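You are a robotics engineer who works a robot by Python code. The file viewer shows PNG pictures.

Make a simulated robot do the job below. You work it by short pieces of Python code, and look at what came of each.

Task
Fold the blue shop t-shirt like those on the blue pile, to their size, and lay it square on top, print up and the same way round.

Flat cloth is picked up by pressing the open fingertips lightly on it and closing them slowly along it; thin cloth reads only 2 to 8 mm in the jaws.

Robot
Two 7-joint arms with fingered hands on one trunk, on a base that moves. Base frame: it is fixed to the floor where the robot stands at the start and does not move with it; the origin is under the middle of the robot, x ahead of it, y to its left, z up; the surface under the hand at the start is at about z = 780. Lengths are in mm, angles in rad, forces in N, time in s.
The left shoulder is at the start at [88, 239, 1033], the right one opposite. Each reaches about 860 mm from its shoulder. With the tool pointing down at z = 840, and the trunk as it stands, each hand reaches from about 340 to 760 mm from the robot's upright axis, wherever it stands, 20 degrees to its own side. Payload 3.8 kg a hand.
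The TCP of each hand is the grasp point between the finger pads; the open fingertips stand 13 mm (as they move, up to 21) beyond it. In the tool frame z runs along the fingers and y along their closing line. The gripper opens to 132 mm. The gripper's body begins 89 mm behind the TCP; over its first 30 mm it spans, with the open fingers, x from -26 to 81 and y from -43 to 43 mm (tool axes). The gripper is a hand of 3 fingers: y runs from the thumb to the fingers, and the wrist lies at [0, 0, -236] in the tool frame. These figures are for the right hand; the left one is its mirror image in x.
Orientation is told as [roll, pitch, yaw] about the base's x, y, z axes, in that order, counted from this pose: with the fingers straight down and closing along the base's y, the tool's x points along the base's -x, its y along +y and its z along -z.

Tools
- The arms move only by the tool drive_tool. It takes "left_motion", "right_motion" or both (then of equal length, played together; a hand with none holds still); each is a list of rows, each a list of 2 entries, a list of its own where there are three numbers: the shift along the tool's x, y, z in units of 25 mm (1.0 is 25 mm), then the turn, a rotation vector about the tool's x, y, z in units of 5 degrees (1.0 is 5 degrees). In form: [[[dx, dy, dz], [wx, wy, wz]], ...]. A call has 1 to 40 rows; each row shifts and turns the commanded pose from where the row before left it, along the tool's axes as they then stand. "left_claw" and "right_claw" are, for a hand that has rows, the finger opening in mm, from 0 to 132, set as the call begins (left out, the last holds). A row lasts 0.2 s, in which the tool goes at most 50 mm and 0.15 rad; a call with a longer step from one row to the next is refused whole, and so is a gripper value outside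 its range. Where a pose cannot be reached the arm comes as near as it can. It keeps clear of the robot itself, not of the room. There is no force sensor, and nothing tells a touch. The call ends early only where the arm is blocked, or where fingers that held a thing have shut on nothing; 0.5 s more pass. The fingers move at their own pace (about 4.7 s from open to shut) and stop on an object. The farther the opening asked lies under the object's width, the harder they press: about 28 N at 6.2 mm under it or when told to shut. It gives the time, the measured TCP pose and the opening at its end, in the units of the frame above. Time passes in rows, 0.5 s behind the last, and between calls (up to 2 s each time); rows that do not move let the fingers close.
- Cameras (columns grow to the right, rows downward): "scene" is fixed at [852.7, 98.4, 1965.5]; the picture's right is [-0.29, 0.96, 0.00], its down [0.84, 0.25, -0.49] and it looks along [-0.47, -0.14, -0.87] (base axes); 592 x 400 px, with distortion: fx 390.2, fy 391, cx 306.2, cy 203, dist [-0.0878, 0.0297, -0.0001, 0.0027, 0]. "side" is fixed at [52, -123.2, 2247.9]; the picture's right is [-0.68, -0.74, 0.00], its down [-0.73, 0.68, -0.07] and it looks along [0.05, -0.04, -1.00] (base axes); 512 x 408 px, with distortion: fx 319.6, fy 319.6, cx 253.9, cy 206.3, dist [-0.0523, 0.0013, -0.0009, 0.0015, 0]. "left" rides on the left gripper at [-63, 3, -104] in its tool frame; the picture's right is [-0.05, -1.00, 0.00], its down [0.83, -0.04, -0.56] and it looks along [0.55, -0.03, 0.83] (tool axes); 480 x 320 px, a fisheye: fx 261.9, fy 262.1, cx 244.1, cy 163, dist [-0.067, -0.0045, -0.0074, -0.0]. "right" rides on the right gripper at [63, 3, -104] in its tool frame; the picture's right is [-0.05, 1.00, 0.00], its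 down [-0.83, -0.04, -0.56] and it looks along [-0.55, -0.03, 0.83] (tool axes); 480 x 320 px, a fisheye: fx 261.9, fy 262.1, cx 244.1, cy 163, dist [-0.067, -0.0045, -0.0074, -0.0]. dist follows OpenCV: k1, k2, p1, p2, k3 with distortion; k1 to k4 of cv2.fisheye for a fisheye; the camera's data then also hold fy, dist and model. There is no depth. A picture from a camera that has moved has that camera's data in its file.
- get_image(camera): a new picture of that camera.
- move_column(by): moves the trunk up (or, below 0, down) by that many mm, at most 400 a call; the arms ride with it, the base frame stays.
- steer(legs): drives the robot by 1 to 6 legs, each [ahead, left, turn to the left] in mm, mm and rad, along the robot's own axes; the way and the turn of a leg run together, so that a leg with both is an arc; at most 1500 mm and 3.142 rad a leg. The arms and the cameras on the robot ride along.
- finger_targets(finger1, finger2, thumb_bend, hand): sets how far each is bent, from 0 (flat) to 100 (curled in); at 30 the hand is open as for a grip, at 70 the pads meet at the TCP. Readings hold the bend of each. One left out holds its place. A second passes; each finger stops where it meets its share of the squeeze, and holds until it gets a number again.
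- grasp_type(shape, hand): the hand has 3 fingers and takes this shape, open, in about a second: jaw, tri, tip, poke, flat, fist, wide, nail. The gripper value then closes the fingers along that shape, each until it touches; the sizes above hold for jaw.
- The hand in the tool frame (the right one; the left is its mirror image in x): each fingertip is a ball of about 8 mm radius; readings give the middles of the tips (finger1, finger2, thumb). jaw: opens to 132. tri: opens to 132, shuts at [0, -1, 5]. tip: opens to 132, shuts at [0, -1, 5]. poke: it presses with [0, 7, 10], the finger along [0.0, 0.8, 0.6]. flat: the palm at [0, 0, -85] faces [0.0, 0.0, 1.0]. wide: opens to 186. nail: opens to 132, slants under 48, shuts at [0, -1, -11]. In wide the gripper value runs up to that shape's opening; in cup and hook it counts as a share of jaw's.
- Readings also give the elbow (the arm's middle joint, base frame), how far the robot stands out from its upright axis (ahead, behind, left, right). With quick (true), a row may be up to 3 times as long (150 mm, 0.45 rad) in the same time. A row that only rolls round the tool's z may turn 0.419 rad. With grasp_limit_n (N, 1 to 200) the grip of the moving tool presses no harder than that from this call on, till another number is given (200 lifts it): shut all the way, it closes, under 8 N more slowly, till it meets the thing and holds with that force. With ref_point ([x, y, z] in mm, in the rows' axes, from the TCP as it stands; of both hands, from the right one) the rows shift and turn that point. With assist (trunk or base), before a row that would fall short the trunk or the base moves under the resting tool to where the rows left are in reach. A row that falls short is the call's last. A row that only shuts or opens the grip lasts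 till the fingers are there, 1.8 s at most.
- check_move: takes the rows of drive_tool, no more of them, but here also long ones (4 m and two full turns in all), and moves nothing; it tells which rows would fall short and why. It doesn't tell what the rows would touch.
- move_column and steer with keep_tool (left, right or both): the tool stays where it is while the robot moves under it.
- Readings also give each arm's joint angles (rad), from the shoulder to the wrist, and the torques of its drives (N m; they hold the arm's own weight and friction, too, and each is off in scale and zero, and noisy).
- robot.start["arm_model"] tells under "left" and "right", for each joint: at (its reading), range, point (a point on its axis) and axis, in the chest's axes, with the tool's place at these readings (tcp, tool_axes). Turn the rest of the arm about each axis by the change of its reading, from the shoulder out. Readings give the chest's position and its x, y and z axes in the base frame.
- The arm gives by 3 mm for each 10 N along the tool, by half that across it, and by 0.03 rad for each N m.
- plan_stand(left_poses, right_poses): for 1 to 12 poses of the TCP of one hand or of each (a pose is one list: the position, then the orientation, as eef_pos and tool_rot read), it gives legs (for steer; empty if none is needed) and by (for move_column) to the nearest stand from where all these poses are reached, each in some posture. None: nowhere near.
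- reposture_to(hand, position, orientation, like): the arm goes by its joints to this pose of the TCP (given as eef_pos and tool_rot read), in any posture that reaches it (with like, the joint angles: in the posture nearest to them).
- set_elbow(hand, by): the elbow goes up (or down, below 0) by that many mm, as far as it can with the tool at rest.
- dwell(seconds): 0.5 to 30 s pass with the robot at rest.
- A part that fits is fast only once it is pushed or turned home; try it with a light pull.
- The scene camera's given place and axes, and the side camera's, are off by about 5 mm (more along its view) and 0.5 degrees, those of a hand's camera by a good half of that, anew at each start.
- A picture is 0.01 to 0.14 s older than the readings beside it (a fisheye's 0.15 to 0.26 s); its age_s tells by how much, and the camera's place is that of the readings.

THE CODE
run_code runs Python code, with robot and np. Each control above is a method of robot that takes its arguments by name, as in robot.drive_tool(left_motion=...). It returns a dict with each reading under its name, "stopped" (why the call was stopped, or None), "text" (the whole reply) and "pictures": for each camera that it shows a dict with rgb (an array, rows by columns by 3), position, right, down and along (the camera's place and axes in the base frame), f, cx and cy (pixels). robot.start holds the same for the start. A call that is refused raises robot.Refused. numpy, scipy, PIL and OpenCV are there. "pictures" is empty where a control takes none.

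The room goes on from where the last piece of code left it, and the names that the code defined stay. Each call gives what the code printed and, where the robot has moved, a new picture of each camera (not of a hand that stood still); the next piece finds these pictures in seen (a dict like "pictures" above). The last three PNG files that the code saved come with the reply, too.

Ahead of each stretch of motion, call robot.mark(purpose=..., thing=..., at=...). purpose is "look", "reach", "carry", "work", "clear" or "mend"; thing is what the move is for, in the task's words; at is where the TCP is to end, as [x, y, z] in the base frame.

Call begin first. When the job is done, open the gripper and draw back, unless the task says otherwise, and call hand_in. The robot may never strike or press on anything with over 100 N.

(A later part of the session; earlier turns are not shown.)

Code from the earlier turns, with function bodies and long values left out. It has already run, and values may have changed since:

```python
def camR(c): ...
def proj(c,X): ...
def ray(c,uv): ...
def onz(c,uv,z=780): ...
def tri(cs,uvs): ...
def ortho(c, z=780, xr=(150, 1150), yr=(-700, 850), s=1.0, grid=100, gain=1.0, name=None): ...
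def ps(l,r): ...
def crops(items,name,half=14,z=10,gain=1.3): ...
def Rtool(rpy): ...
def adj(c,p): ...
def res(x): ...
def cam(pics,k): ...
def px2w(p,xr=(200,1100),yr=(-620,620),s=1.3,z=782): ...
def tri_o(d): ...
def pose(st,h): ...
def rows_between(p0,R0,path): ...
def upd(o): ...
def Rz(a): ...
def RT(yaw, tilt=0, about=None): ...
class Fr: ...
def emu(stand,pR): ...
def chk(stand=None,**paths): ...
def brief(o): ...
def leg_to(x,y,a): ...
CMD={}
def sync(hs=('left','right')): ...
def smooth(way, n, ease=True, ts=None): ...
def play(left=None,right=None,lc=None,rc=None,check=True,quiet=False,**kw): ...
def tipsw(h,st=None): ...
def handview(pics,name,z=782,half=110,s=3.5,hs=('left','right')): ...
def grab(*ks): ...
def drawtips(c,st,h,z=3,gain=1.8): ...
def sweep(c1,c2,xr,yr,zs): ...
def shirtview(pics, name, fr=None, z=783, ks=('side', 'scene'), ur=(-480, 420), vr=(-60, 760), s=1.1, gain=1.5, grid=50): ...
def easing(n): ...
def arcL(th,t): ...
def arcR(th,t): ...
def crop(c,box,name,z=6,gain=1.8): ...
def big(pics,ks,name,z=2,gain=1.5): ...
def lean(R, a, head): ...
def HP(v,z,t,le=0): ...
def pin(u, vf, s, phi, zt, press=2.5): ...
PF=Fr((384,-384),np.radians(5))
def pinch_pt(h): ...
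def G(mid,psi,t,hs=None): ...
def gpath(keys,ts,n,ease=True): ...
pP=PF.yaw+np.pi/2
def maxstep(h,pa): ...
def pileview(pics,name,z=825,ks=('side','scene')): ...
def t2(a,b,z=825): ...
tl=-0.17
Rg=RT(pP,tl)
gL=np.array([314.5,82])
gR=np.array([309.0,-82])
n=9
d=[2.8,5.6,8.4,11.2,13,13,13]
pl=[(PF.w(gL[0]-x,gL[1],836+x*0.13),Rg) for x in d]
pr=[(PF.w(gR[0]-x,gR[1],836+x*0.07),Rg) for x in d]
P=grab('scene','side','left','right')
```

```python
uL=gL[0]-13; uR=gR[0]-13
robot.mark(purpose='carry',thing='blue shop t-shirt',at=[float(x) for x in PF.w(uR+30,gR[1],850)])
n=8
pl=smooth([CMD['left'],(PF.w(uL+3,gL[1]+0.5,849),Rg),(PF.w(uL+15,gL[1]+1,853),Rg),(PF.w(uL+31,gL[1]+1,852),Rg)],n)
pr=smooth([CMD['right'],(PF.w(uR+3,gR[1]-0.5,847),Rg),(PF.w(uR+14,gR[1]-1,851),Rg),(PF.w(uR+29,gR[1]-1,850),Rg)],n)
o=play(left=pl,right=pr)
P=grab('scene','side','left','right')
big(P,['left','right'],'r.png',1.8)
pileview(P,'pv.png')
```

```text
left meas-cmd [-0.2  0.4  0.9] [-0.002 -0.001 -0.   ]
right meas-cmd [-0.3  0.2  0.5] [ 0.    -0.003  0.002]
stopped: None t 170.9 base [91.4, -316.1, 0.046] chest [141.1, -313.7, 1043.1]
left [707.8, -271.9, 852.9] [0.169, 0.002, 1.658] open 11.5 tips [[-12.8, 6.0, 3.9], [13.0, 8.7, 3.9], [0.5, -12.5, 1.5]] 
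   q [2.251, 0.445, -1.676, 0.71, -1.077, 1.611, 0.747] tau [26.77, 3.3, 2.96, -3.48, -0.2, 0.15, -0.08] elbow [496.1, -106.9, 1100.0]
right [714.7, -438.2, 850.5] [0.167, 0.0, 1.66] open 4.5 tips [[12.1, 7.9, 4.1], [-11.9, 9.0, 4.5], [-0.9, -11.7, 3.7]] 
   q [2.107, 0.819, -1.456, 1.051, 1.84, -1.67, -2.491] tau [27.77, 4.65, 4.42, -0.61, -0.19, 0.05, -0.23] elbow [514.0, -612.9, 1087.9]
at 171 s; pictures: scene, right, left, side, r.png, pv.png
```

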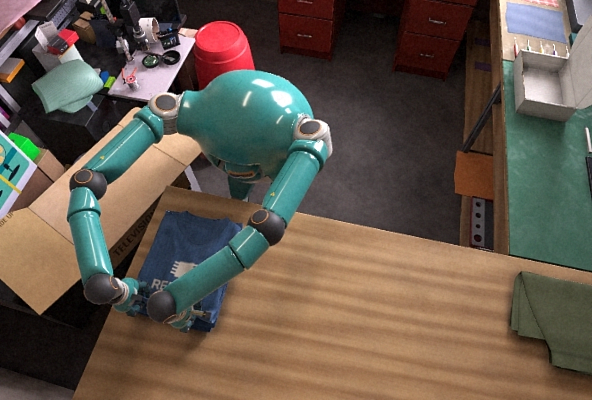

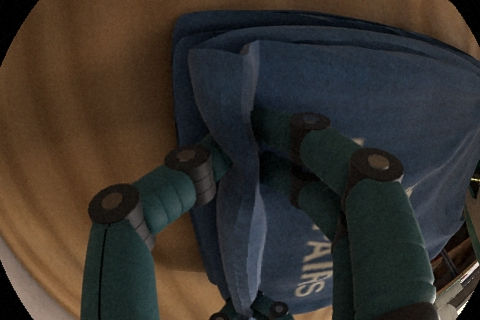

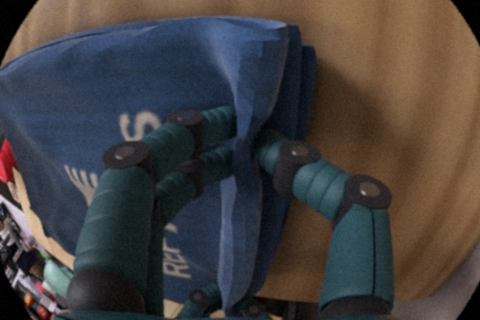

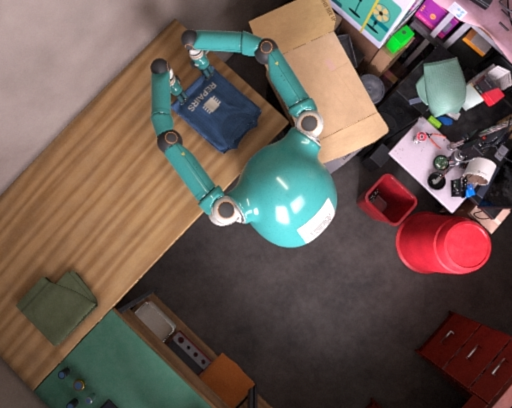

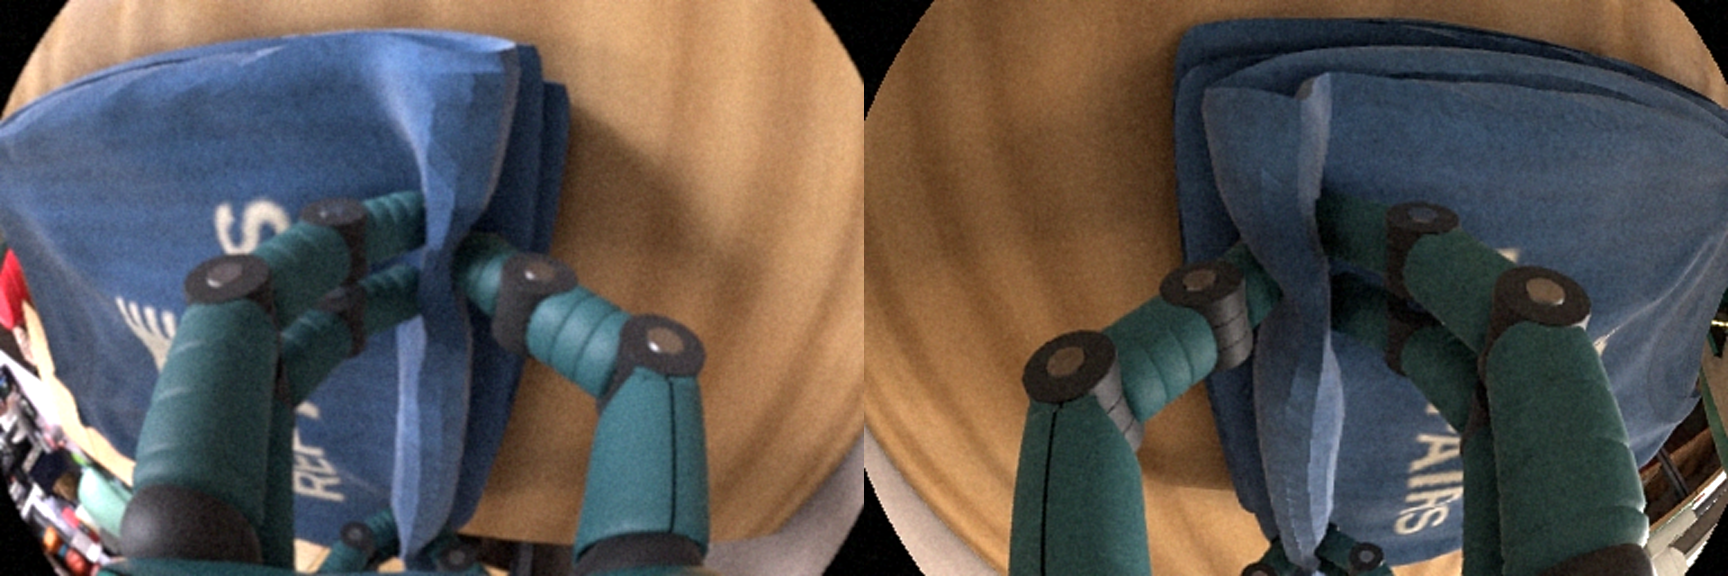

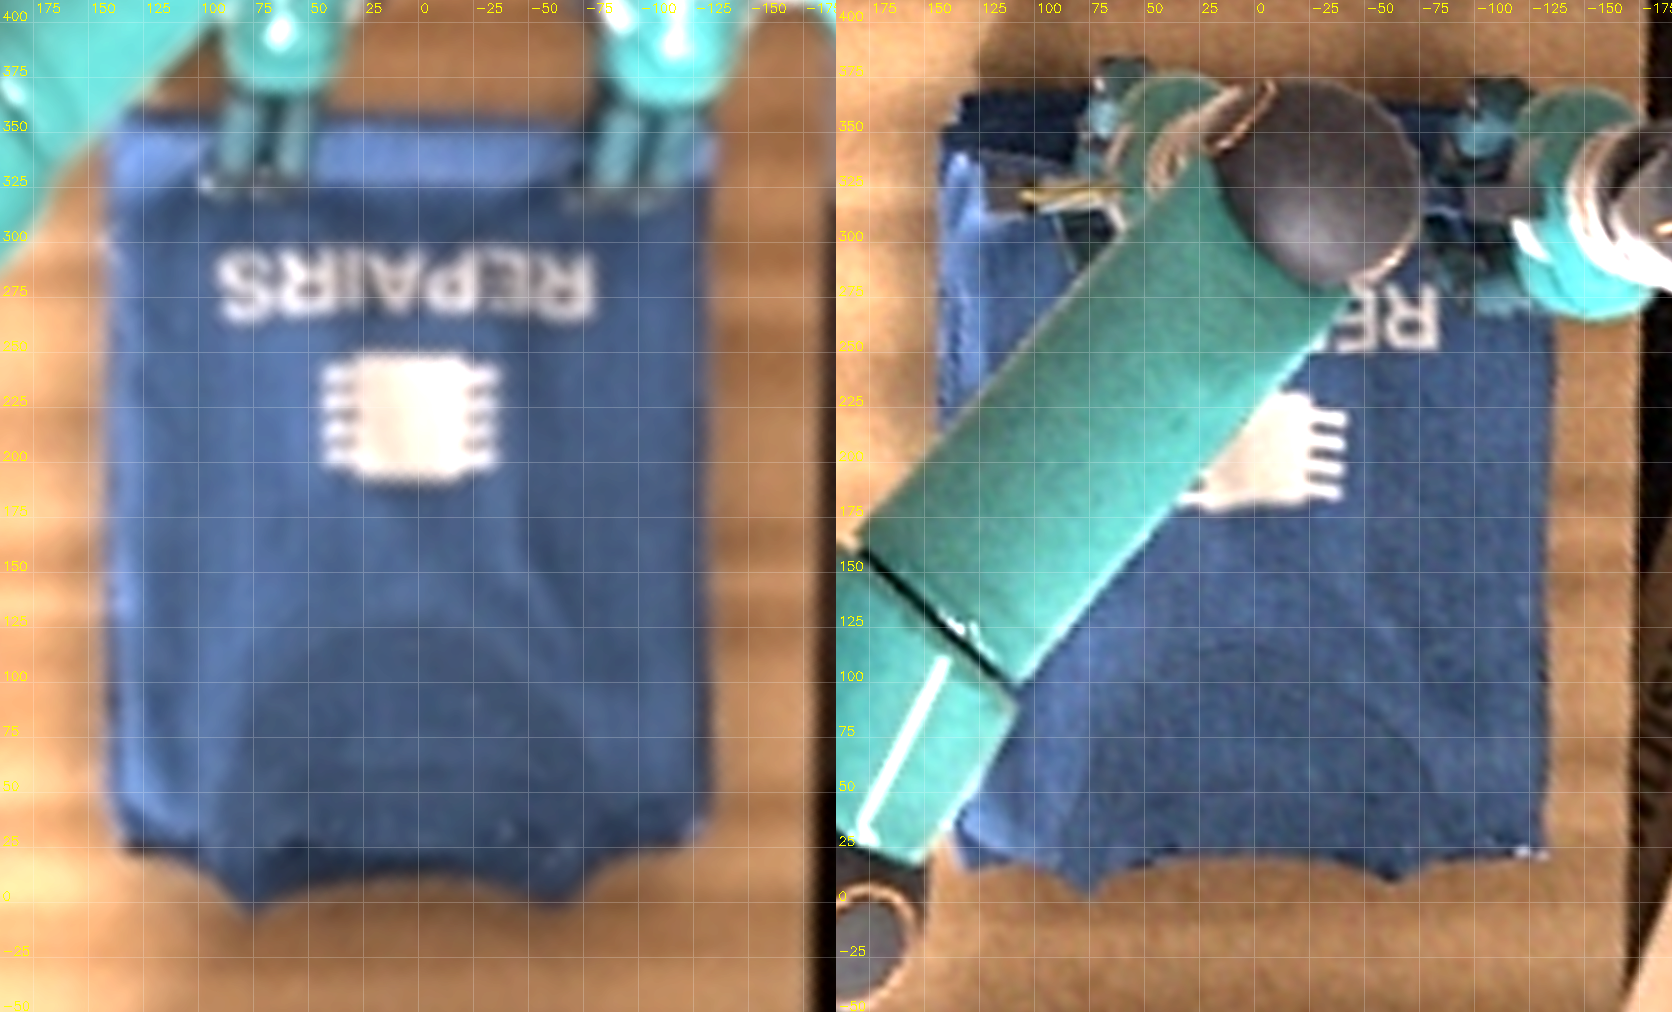

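```python
u0L=uL+31; u0R=uR+29
R2=RT(pP,-0.10)
robot.mark(purpose='clear',thing='blue shop t-shirt',at=[float(x) for x in PF.w(u0R+20,-83,845)])
def rel(u0,v,z0,z1,sh):
    out=[]
    fr=[0.12,0.3,0.48,0.66,0.84,1.0,1.0]
    zz=[0.35,0.7,0.9,1,1,1,1]
    for f,g in zip(fr,zz):
        out.append((PF.w(u0+sh*f,v,z0+(z1-z0)*g),RT(pP,-0.17+0.07*f)))
    return out
pl=rel(u0L,83,852,847,19); pr=rel(u0R,-83,850,845,20)
o=play(left=pl,right=pr,lc=40,rc=40)
P=grab('scene','side','left','right')
big(P,['left','right'],'r.png',1.8)
for h in ('left','right'): print([np.round(np.r_[PF.l(t),t[2]],1) for t in tipsw(h)])
pileview(P,'pv.png')
```

```text
left meas-cmd [-0.2 -0.   0.5] [ 0.005 -0.001 -0.   ]
right meas-cmd [0.5 0.  0.6] [ 0.005 -0.001 -0.   ]
stopped: None t 172.9 base [91.4, -316.1, 0.046] chest [141.1, -313.7, 1043.1]
left [726.7, -270.7, 847.5] [0.099, -0.005, 1.658] open 41.3 tips [[-11.6, 28.1, 4.4], [12.5, 28.1, 6.2], [0.6, -29.9, 3.8]] 
   q [2.25, 0.424, -1.689, 0.675, -1.119, 1.56, 0.731] tau [26.95, 3.57, 3.08, -3.24, -0.02, 0.02, -0.05] elbow [495.9, -113.1, 1096.9]
right [735.4, -436.6, 845.6] [0.099, -0.005, 1.658] open 41.6 tips [[12.2, 28.9, 5.0], [-11.9, 28.3, 4.2], [0.4, -29.3, 4.1]] 
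   q [2.1, 0.803, -1.45, 1.014, 1.792, -1.618, -2.515] tau [27.36, 5.09, 4.48, -0.11, 0.16, 0.29, -0.2] elbow [515.1, -609.0, 1085.0]
[array([322.9,  94.6, 846. ]), array([322.7,  70.5, 844. ]), array([380.6,  82.4, 840.8])]
[array([316.2, -95.2, 843.4]), array([316.9, -71.1, 844.3]), array([374.2, -83.4, 838.6])]
at 173 s; pictures: scene, right, left, side, r.png, pv.png
```

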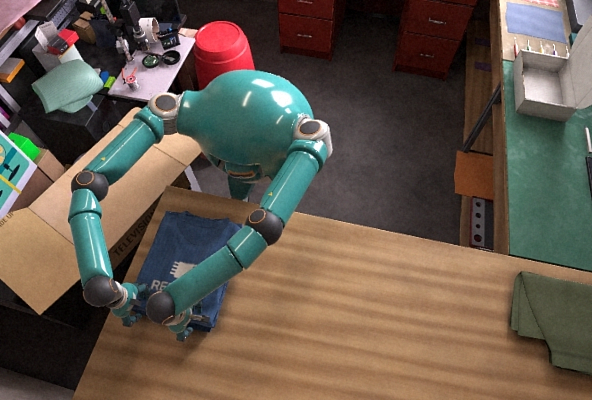

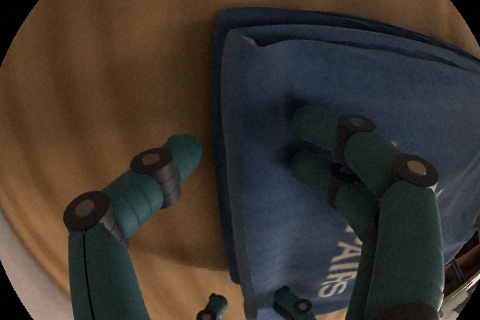

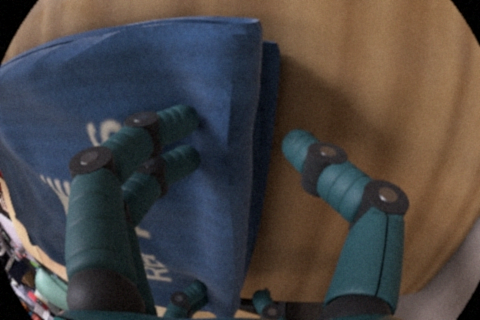

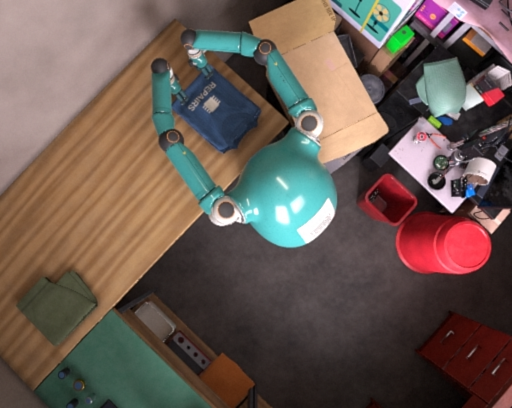

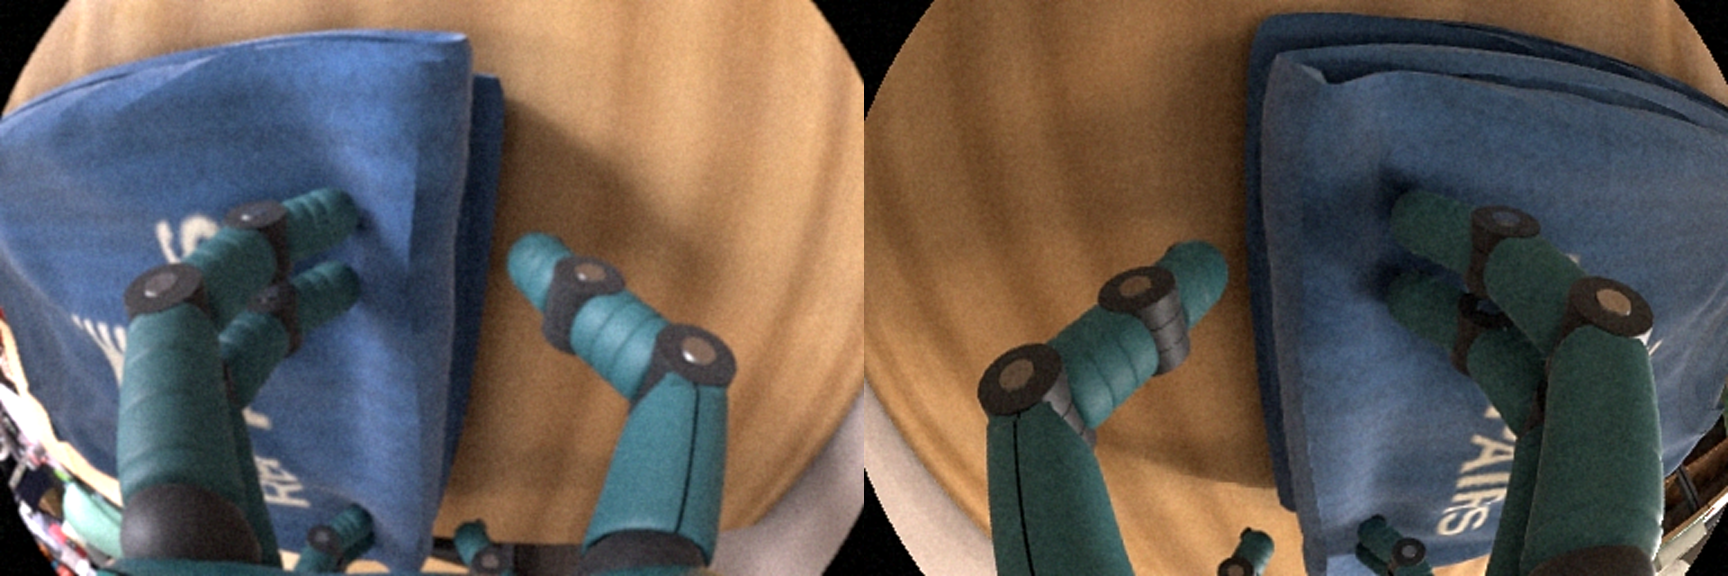

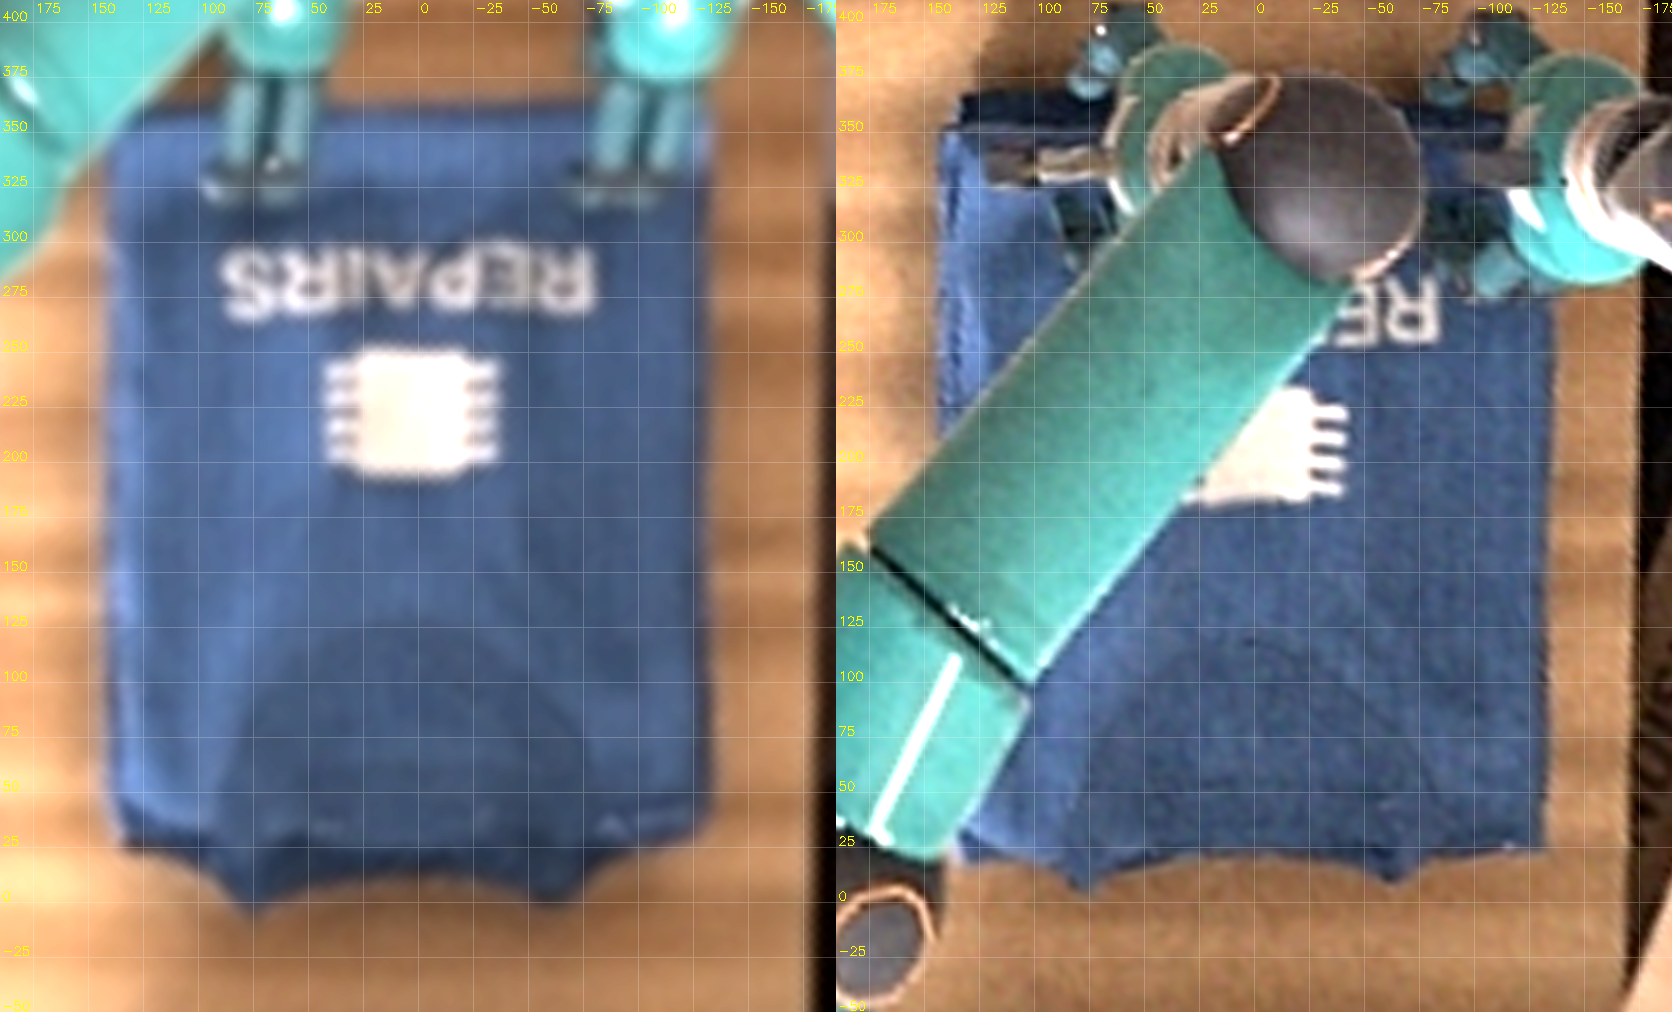

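```python
P0=P
robot.mark(purpose='clear',thing='blue shop t-shirt',at=[float(x) for x in PF.w(u0R+20,-90,900)])
n=5
pl=smooth([CMD['left'],(PF.w(u0L+19,83,872),R2),(PF.w(u0L+17,88,900),RT(pP,-0.07))],n)
pr=smooth([CMD['right'],(PF.w(u0R+20,-83,870),R2),(PF.w(u0R+19,-88,900),RT(pP,-0.07))],n)
o=play(left=pl,right=pr)
P=grab('scene','side','left','right')
big(P,['left','right'],'r.png',1.8)
shirtview(P,'h1.png',fr=PF,ur=(180,400),vr=(-170,170),s=2.4,z=840,gain=1.7,grid=20,ks=('left','right'))
pileview(P,'pv.png')
```

```text
left meas-cmd [-0.1 -0.2  0.4] [ 0.    -0.     0.002]
right meas-cmd [ 0.3 -0.   0.7] [ 0.004  0.002 -0.   ]
stopped: None t 174.4 base [91.4, -316.1, 0.046] chest [141.2, -313.9, 1042.6]
left [724.4, -266.1, 900.4] [0.07, 0.0, 1.66] open 41.3 tips [[-11.6, 28.1, 4.4], [12.5, 28.1, 6.2], [0.6, -29.9, 3.8]] 
   q [2.332, 0.485, -1.67, 0.74, -1.11, 1.607, 0.761] tau [26.13, 2.92, 3.19, -3.77, 0.08, 0.1, -0.1] elbow [491.0, -100.2, 1129.1]
right [734.7, -441.7, 900.7] [0.072, -0.004, 1.658] open 41.3 tips [[12.1, 27.6, 5.6], [-11.9, 28.3, 4.2], [0.4, -29.3, 4.1]] 
   q [2.194, 0.846, -1.456, 1.037, 1.827, -1.674, -2.506] tau [27.16, 3.49, 4.48, -0.92, 0.04, 0.23, -0.25] elbow [509.0, -614.9, 1116.0]
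at 174 s; pictures: scene, right, left, side, r.png, h1.png, pv.png
```

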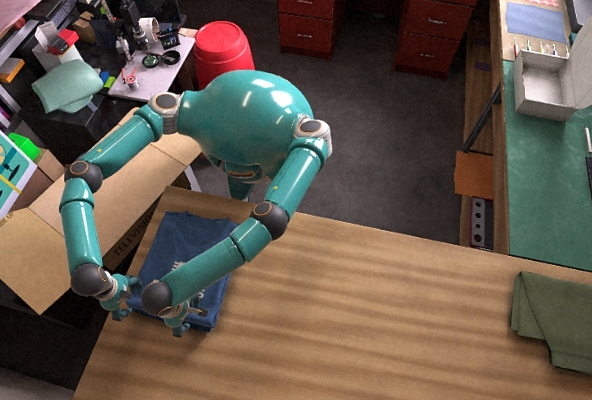

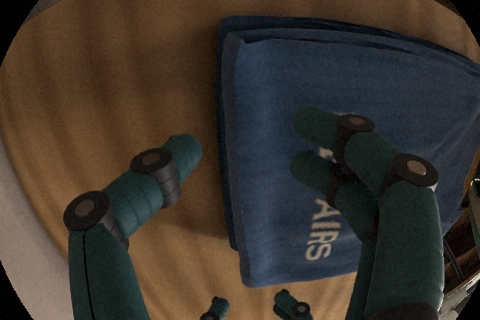

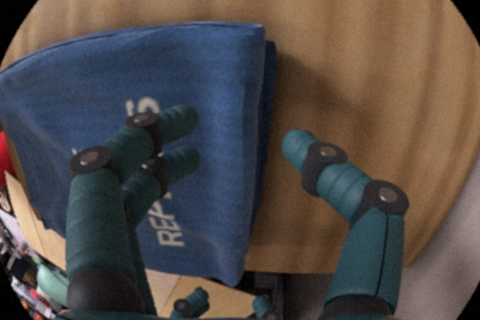

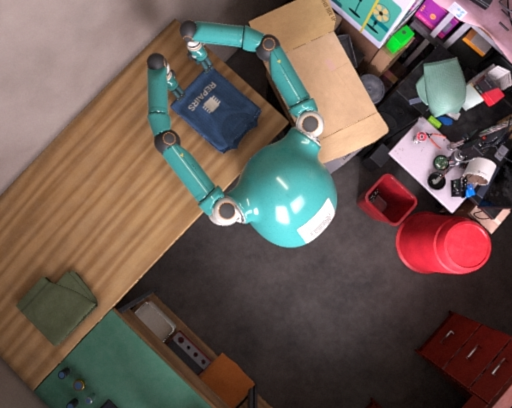

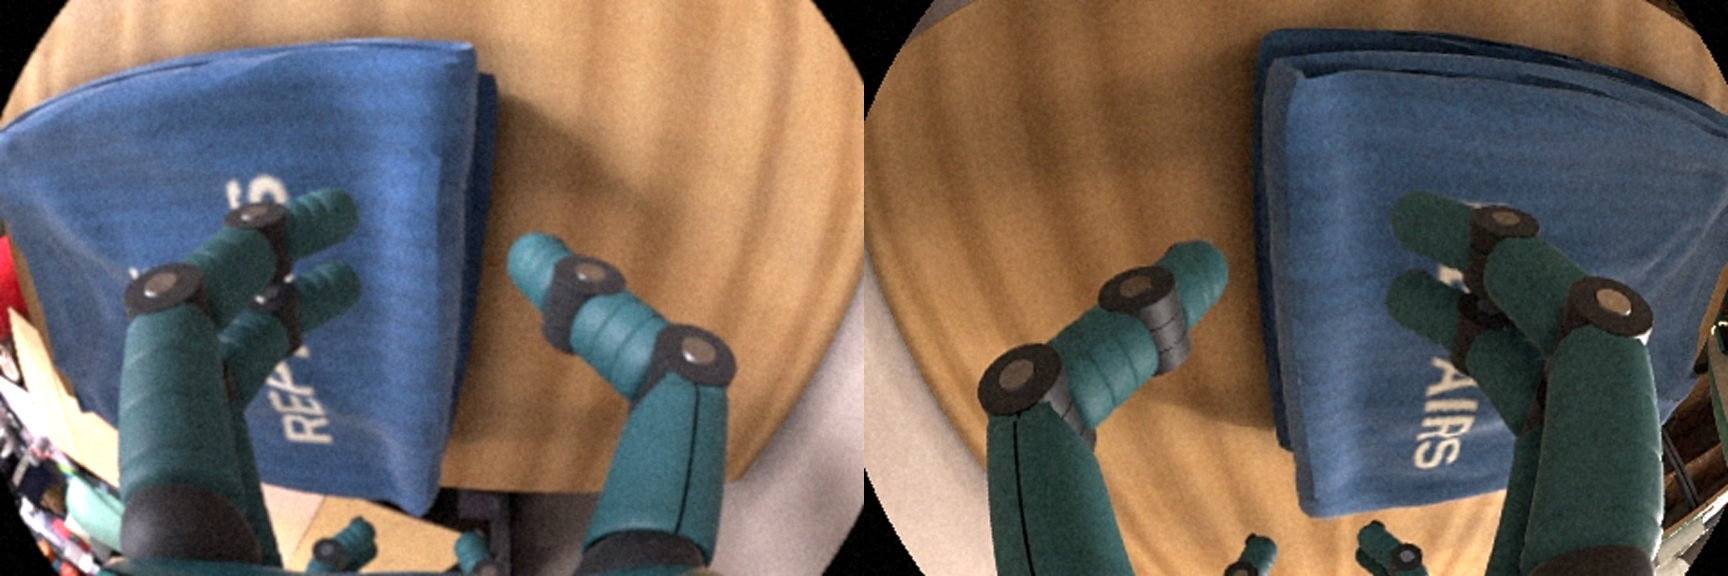

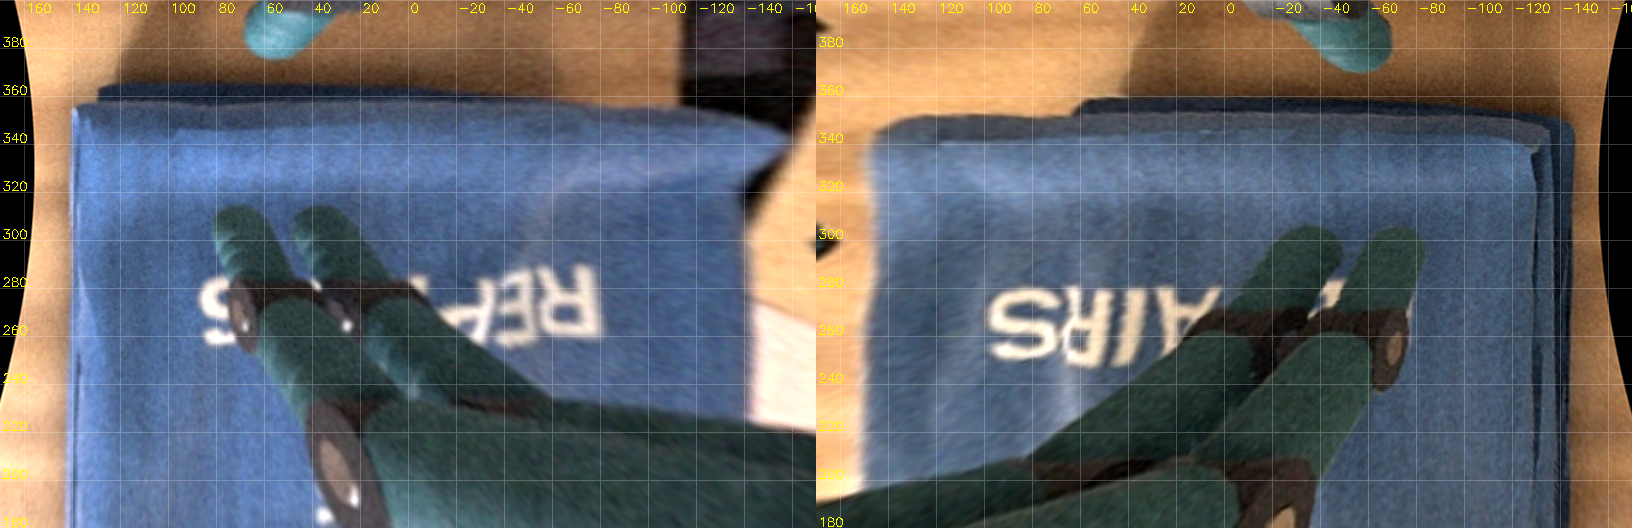

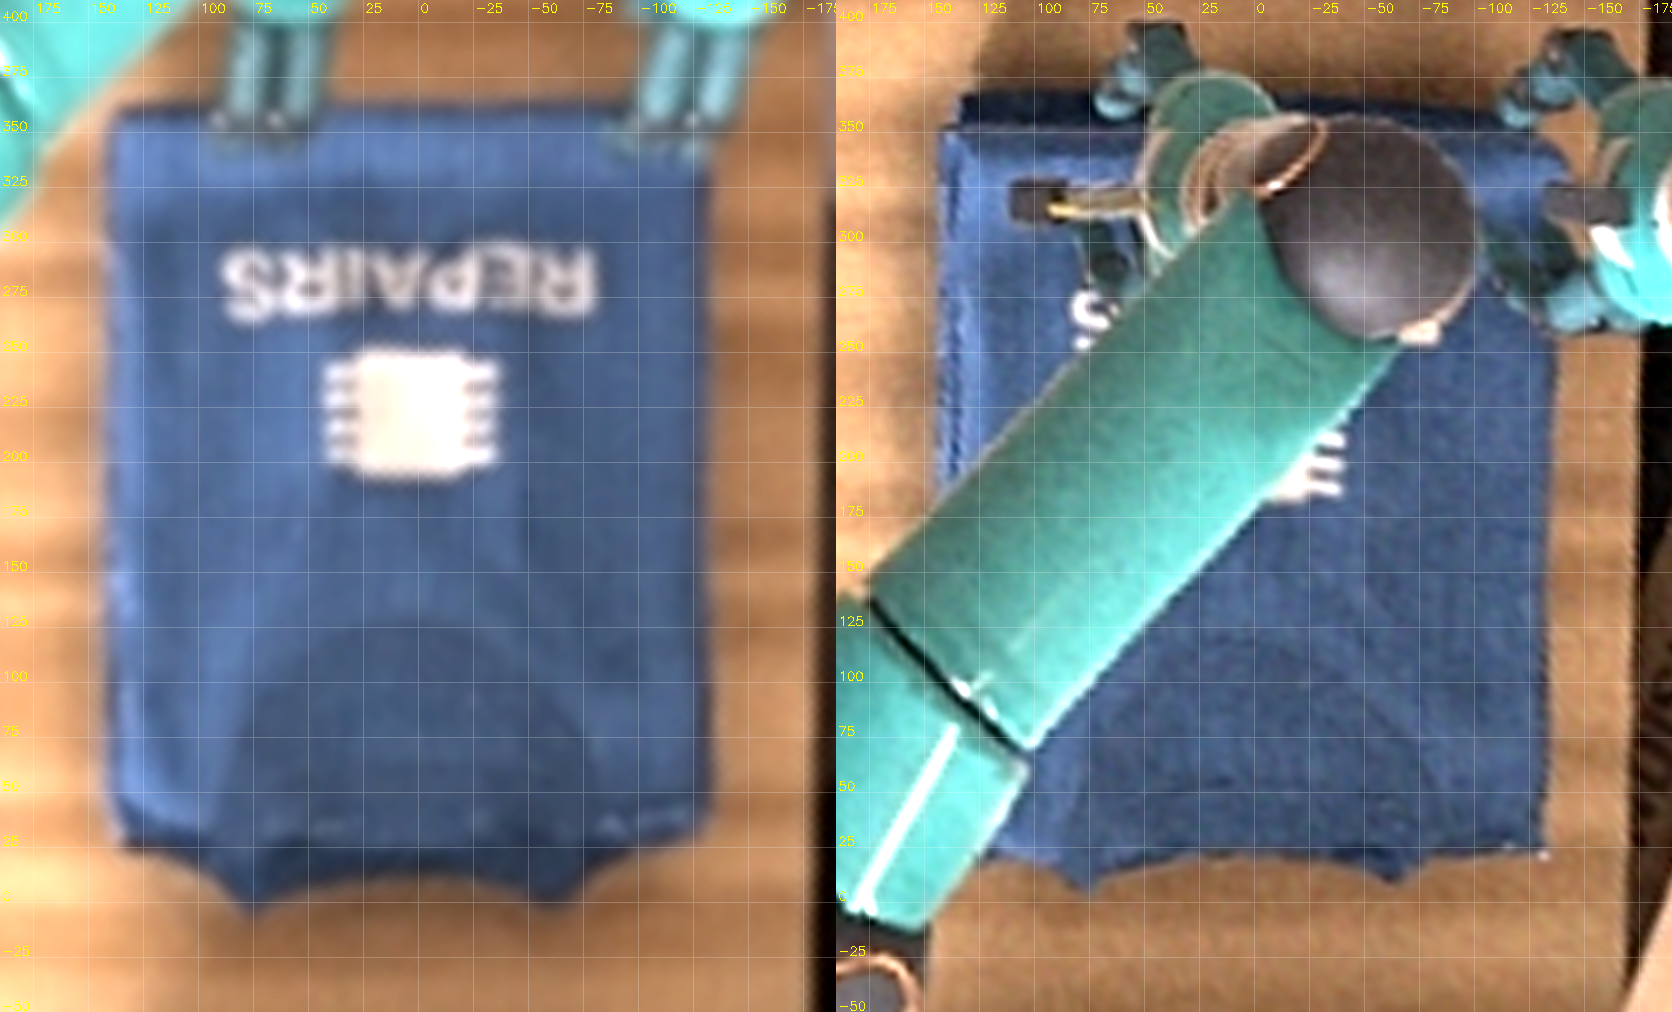

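```python
from PIL import Image
def zc(pic,box,z=8,gain=2.0):
    a=np.clip(pic['rgb'][box[1]:box[3],box[0]:box[2]].astype(float)*gain,0,255).astype(np.uint8)
    return np.array(Image.fromarray(a).resize(((box[2]-box[0])*z,(box[3]-box[1])*z),Image.BICUBIC))
A=np.hstack([zc(P['right'],(200,5,300,75),8,2.6),zc(P['left'],(190,235,290,305),8,1.9)])
B=np.hstack([zc(P['right'],(210,235,310,305),8,2.6),zc(P['left'],(200,5,300,75),8,1.9)])
Image.fromarray(np.vstack([A,B])).save('c.png')
```

```text
at 174 s; pictures: c.png
```

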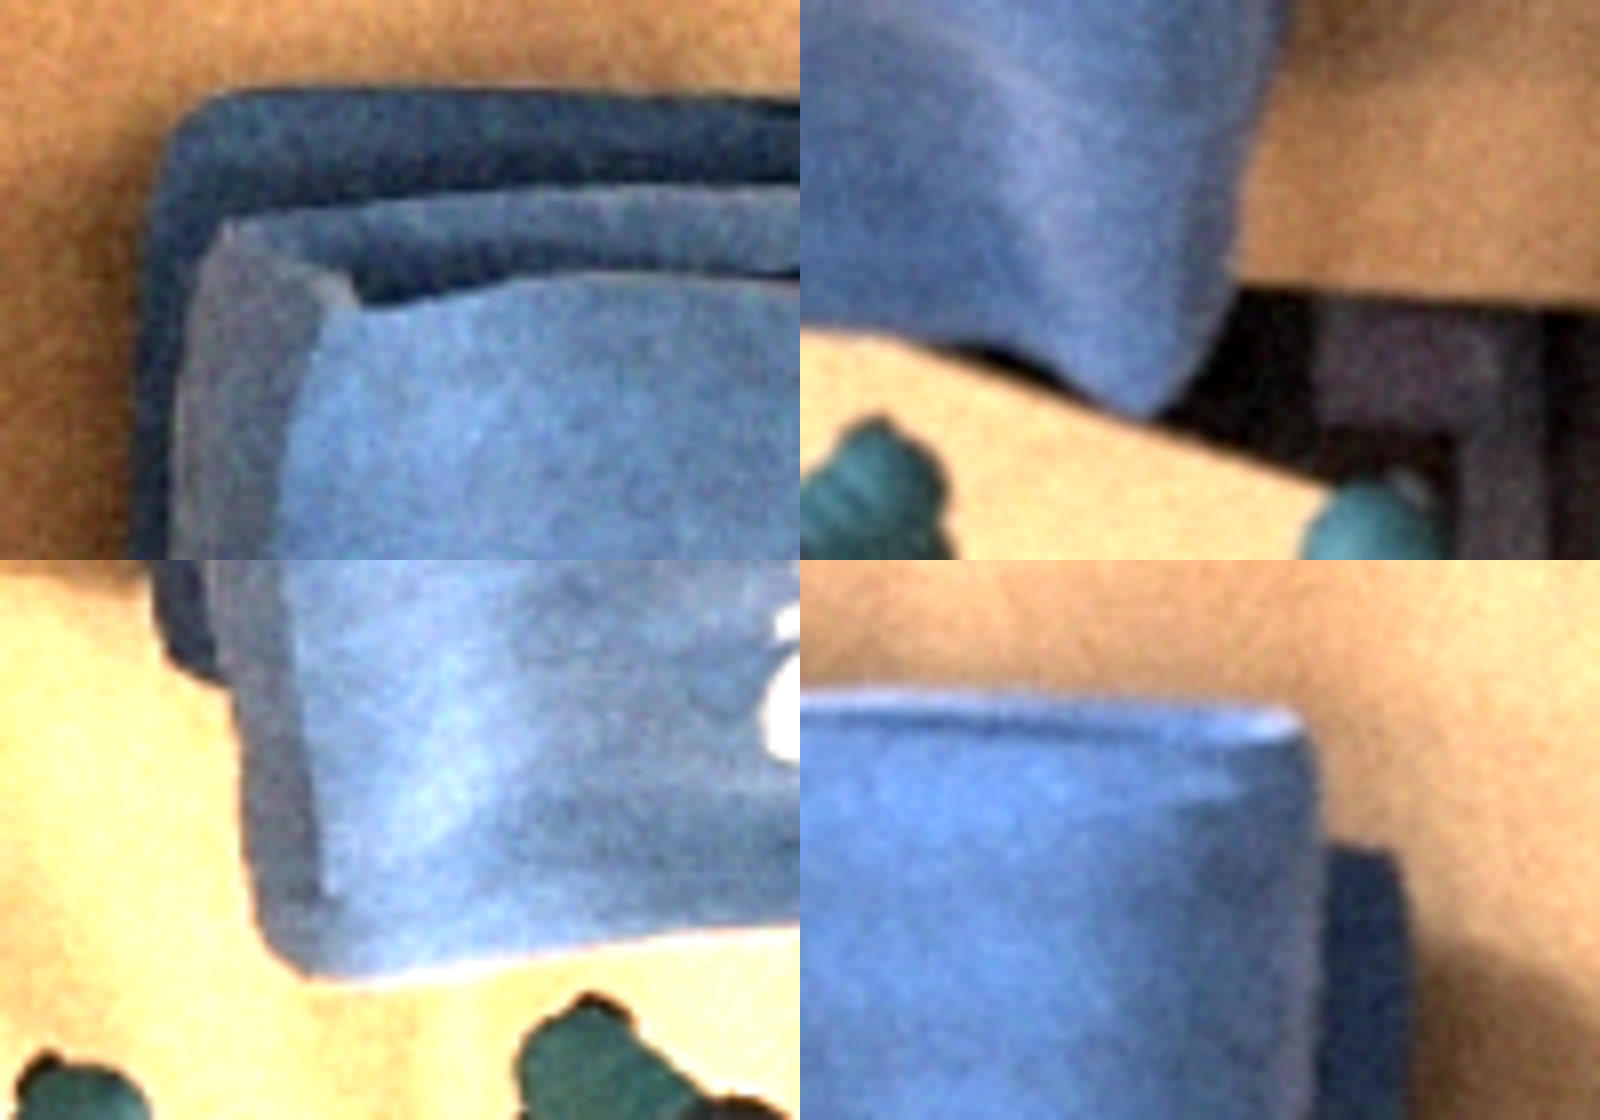

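```python
cr,cl=cam(P,'right'),cam(P,'left')
def T(ur,ul):
    X,e=tri([cr,cl],[ur,ul]); print(np.round(PF.l(X),1),round(X[2],1),e)
T((200+335/8,5+285/8),(190+345/8,235+412/8))
T((210+305/8,235+415/8),(200+440/8,5+190/8))
T((200+540/8,5+282/8),(190+100/8,235+338/8))
```

```text
[ 341.5 -131.2] 854.6 [3.1, 3.1]
[347.9 136.8] 844.3 [3.3, 3.3]
[ 314.8 -129. ] 846.1 [8.1, 8.1]
at 174 s; pictures: none, as the robot has not moved
```

```python
R0=RT(pP,0.0)
aL=(343+28,86); aR=(338+28,-93)
robot.mark(purpose='work',thing='blue shop t-shirt',at=[float(x) for x in PF.w(*aR,838)])
n=8
pl=smooth([CMD['left'],(PF.w(aL[0]-3,aL[1],876),R0),(PF.w(*aL,840.5),R0)],n); pl+=[pl[-1]]
pr=smooth([CMD['right'],(PF.w(aR[0]-3,aR[1],876),R0),(PF.w(*aR,838.5),R0)],n); pr+=[pr[-1]]
o=play(left=pl,right=pr)
P=grab('scene','side','left','right')
big(P,['left','right'],'r.png',1.8)
```

```text
left meas-cmd [-0.7 -0.1  2.5] [-0.     0.002  0.002]
right meas-cmd [-0.1 -0.1  2.8] [ 0.005  0.003 -0.   ]
stopped: None t 176.6 base [91.4, -316.1, 0.046] chest [140.6, -313.8, 1042.7]
left [745.4, -266.1, 843.0] [0.002, 0.0, 1.66] open 39.9 tips [[-11.8, 26.5, 5.4], [11.7, 26.7, 5.2], [0.6, -29.9, 3.8]] 
   q [2.251, 0.456, -1.698, 0.737, -1.178, 1.466, 0.761] tau [21.85, 2.24, 2.07, -2.93, -0.05, 0.15, -0.13] elbow [496.0, -103.2, 1098.9]
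right [756.6, -444.8, 841.3] [0.003, -0.005, 1.658] open 39.9 tips [[12.1, 27.6, 5.6], [-12.5, 26.3, 4.9], [0.4, -29.3, 4.1]] 
   q [2.093, 0.829, -1.454, 1.037, 1.737, -1.532, -2.52] tau [23.85, 3.45, 3.22, -0.65, -0.03, 0.28, -0.2] elbow [512.9, -618.1, 1084.1]
at 177 s; pictures: scene, right, left, side, r.png
```

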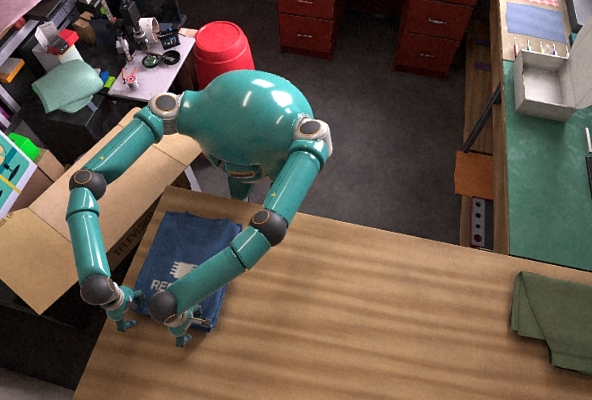

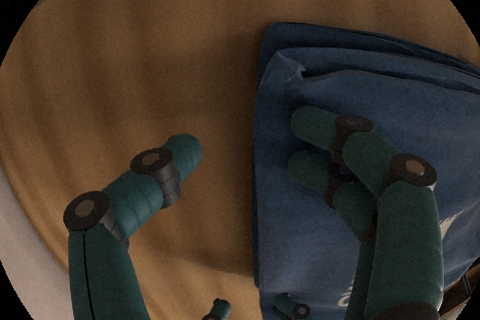

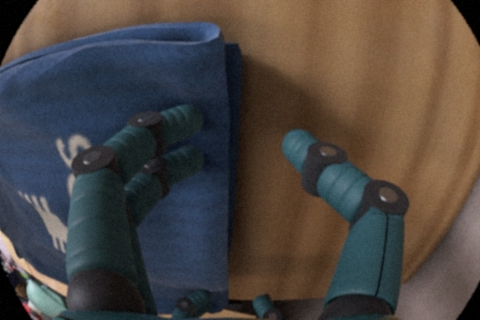

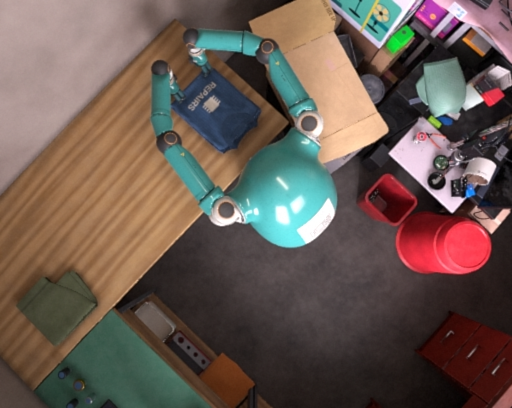

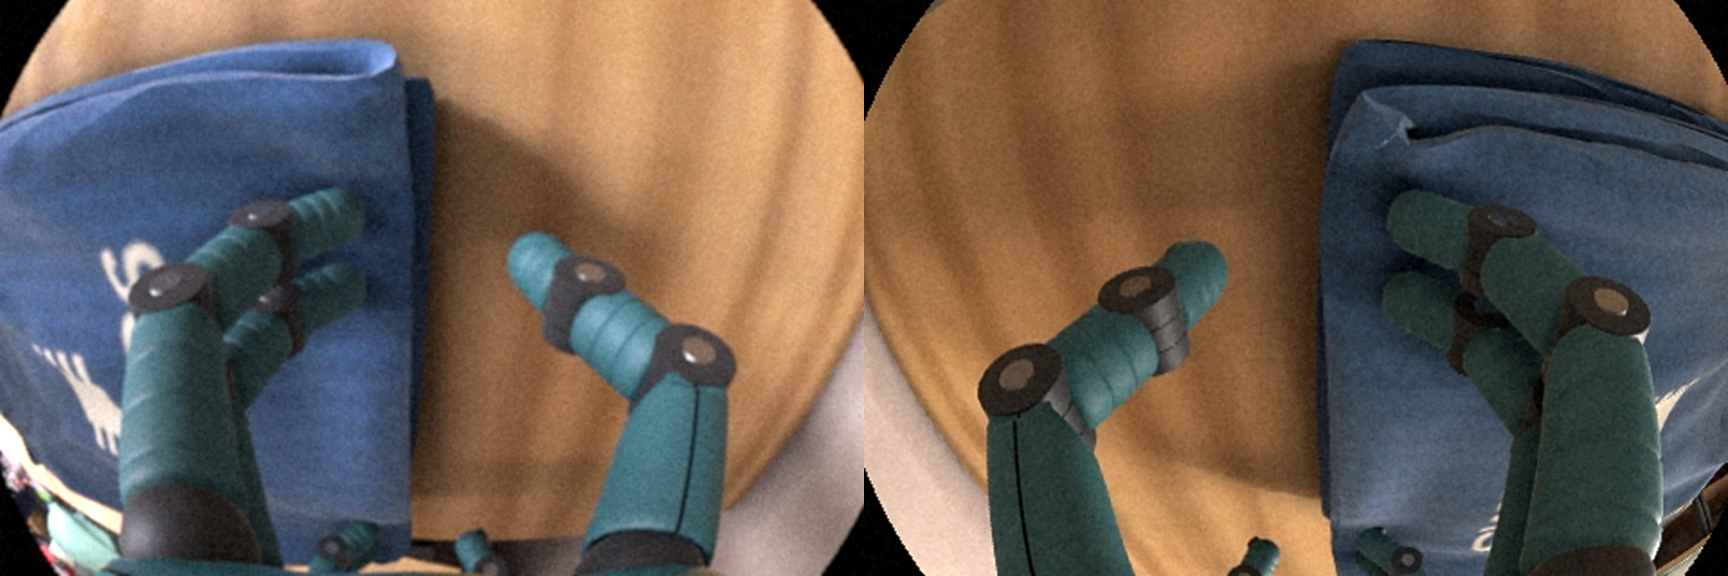

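```python
eL=np.array([610,-70,975.]); eR=np.array([600,-610,975.])
robot.mark(purpose='clear',thing='blue shop t-shirt',at=[float(x) for x in eR])
n=13
wl=[CMD['left'],(PF.w(*aL,872),R0),(PF.w(aL[0]-8,aL[1]+12,905),RT(pP,0.05)),(np.array([690,-180,955.]),RT(pP,0.15)),(eL,RT(pP,0.25))]
wr=[CMD['right'],(PF.w(*aR,870),R0),(PF.w(aR[0]-8,aR[1]-12,905),RT(pP,0.05)),(np.array([690,-525,955.]),RT(pP,0.15)),(eR,RT(pP,0.25))]
ts=[0,1.0,1.8,3.4,5.2]
pl=smooth(wl,n,ts=ts); pr=smooth(wr,n,ts=ts)
o=play(left=pl,right=pr,lc=70,rc=70)
P=grab('scene','side','left','right')
big(P,['left','right'],'r.png',1.8)
pileview(P,'pv.png',z=832)
```

```text
left meas-cmd [-0.3 -0.2  0.5] [ 0.    -0.001 -0.   ]
right meas-cmd [-0.5  0.1  0.5] [ 0.002  0.    -0.   ]
stopped: None t 179.7 base [91.4, -316.1, 0.046] chest [141.1, -313.7, 1043.2]
left [609.7, -70.2, 975.5] [-0.251, 0.0, 1.658] open 71.0 tips [[-11.8, 44.0, 5.7], [11.6, 42.8, 5.0], [-0.1, -44.3, 4.6]] 
   q [2.583, 1.405, -1.751, 1.925, -1.326, 1.408, 1.047] tau [15.83, -1.51, 4.78, -4.2, -0.11, 0.04, -0.11] elbow [354.0, 149.0, 1201.1]
right [599.5, -609.9, 975.5] [-0.25, -0.002, 1.658] open 71.0 tips [[12.2, 42.8, 5.4], [-12.3, 43.1, 6.4], [0.2, -44.1, 4.6]] 
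   q [2.21, 1.716, -1.318, 2.018, 1.782, -1.545, -2.361] tau [13.49, 0.7, 4.71, -1.58, -0.11, 0.39, -0.2] elbow [334.1, -822.9, 1148.1]
at 180 s; pictures: scene, right, left, side, r.png, pv.png
```

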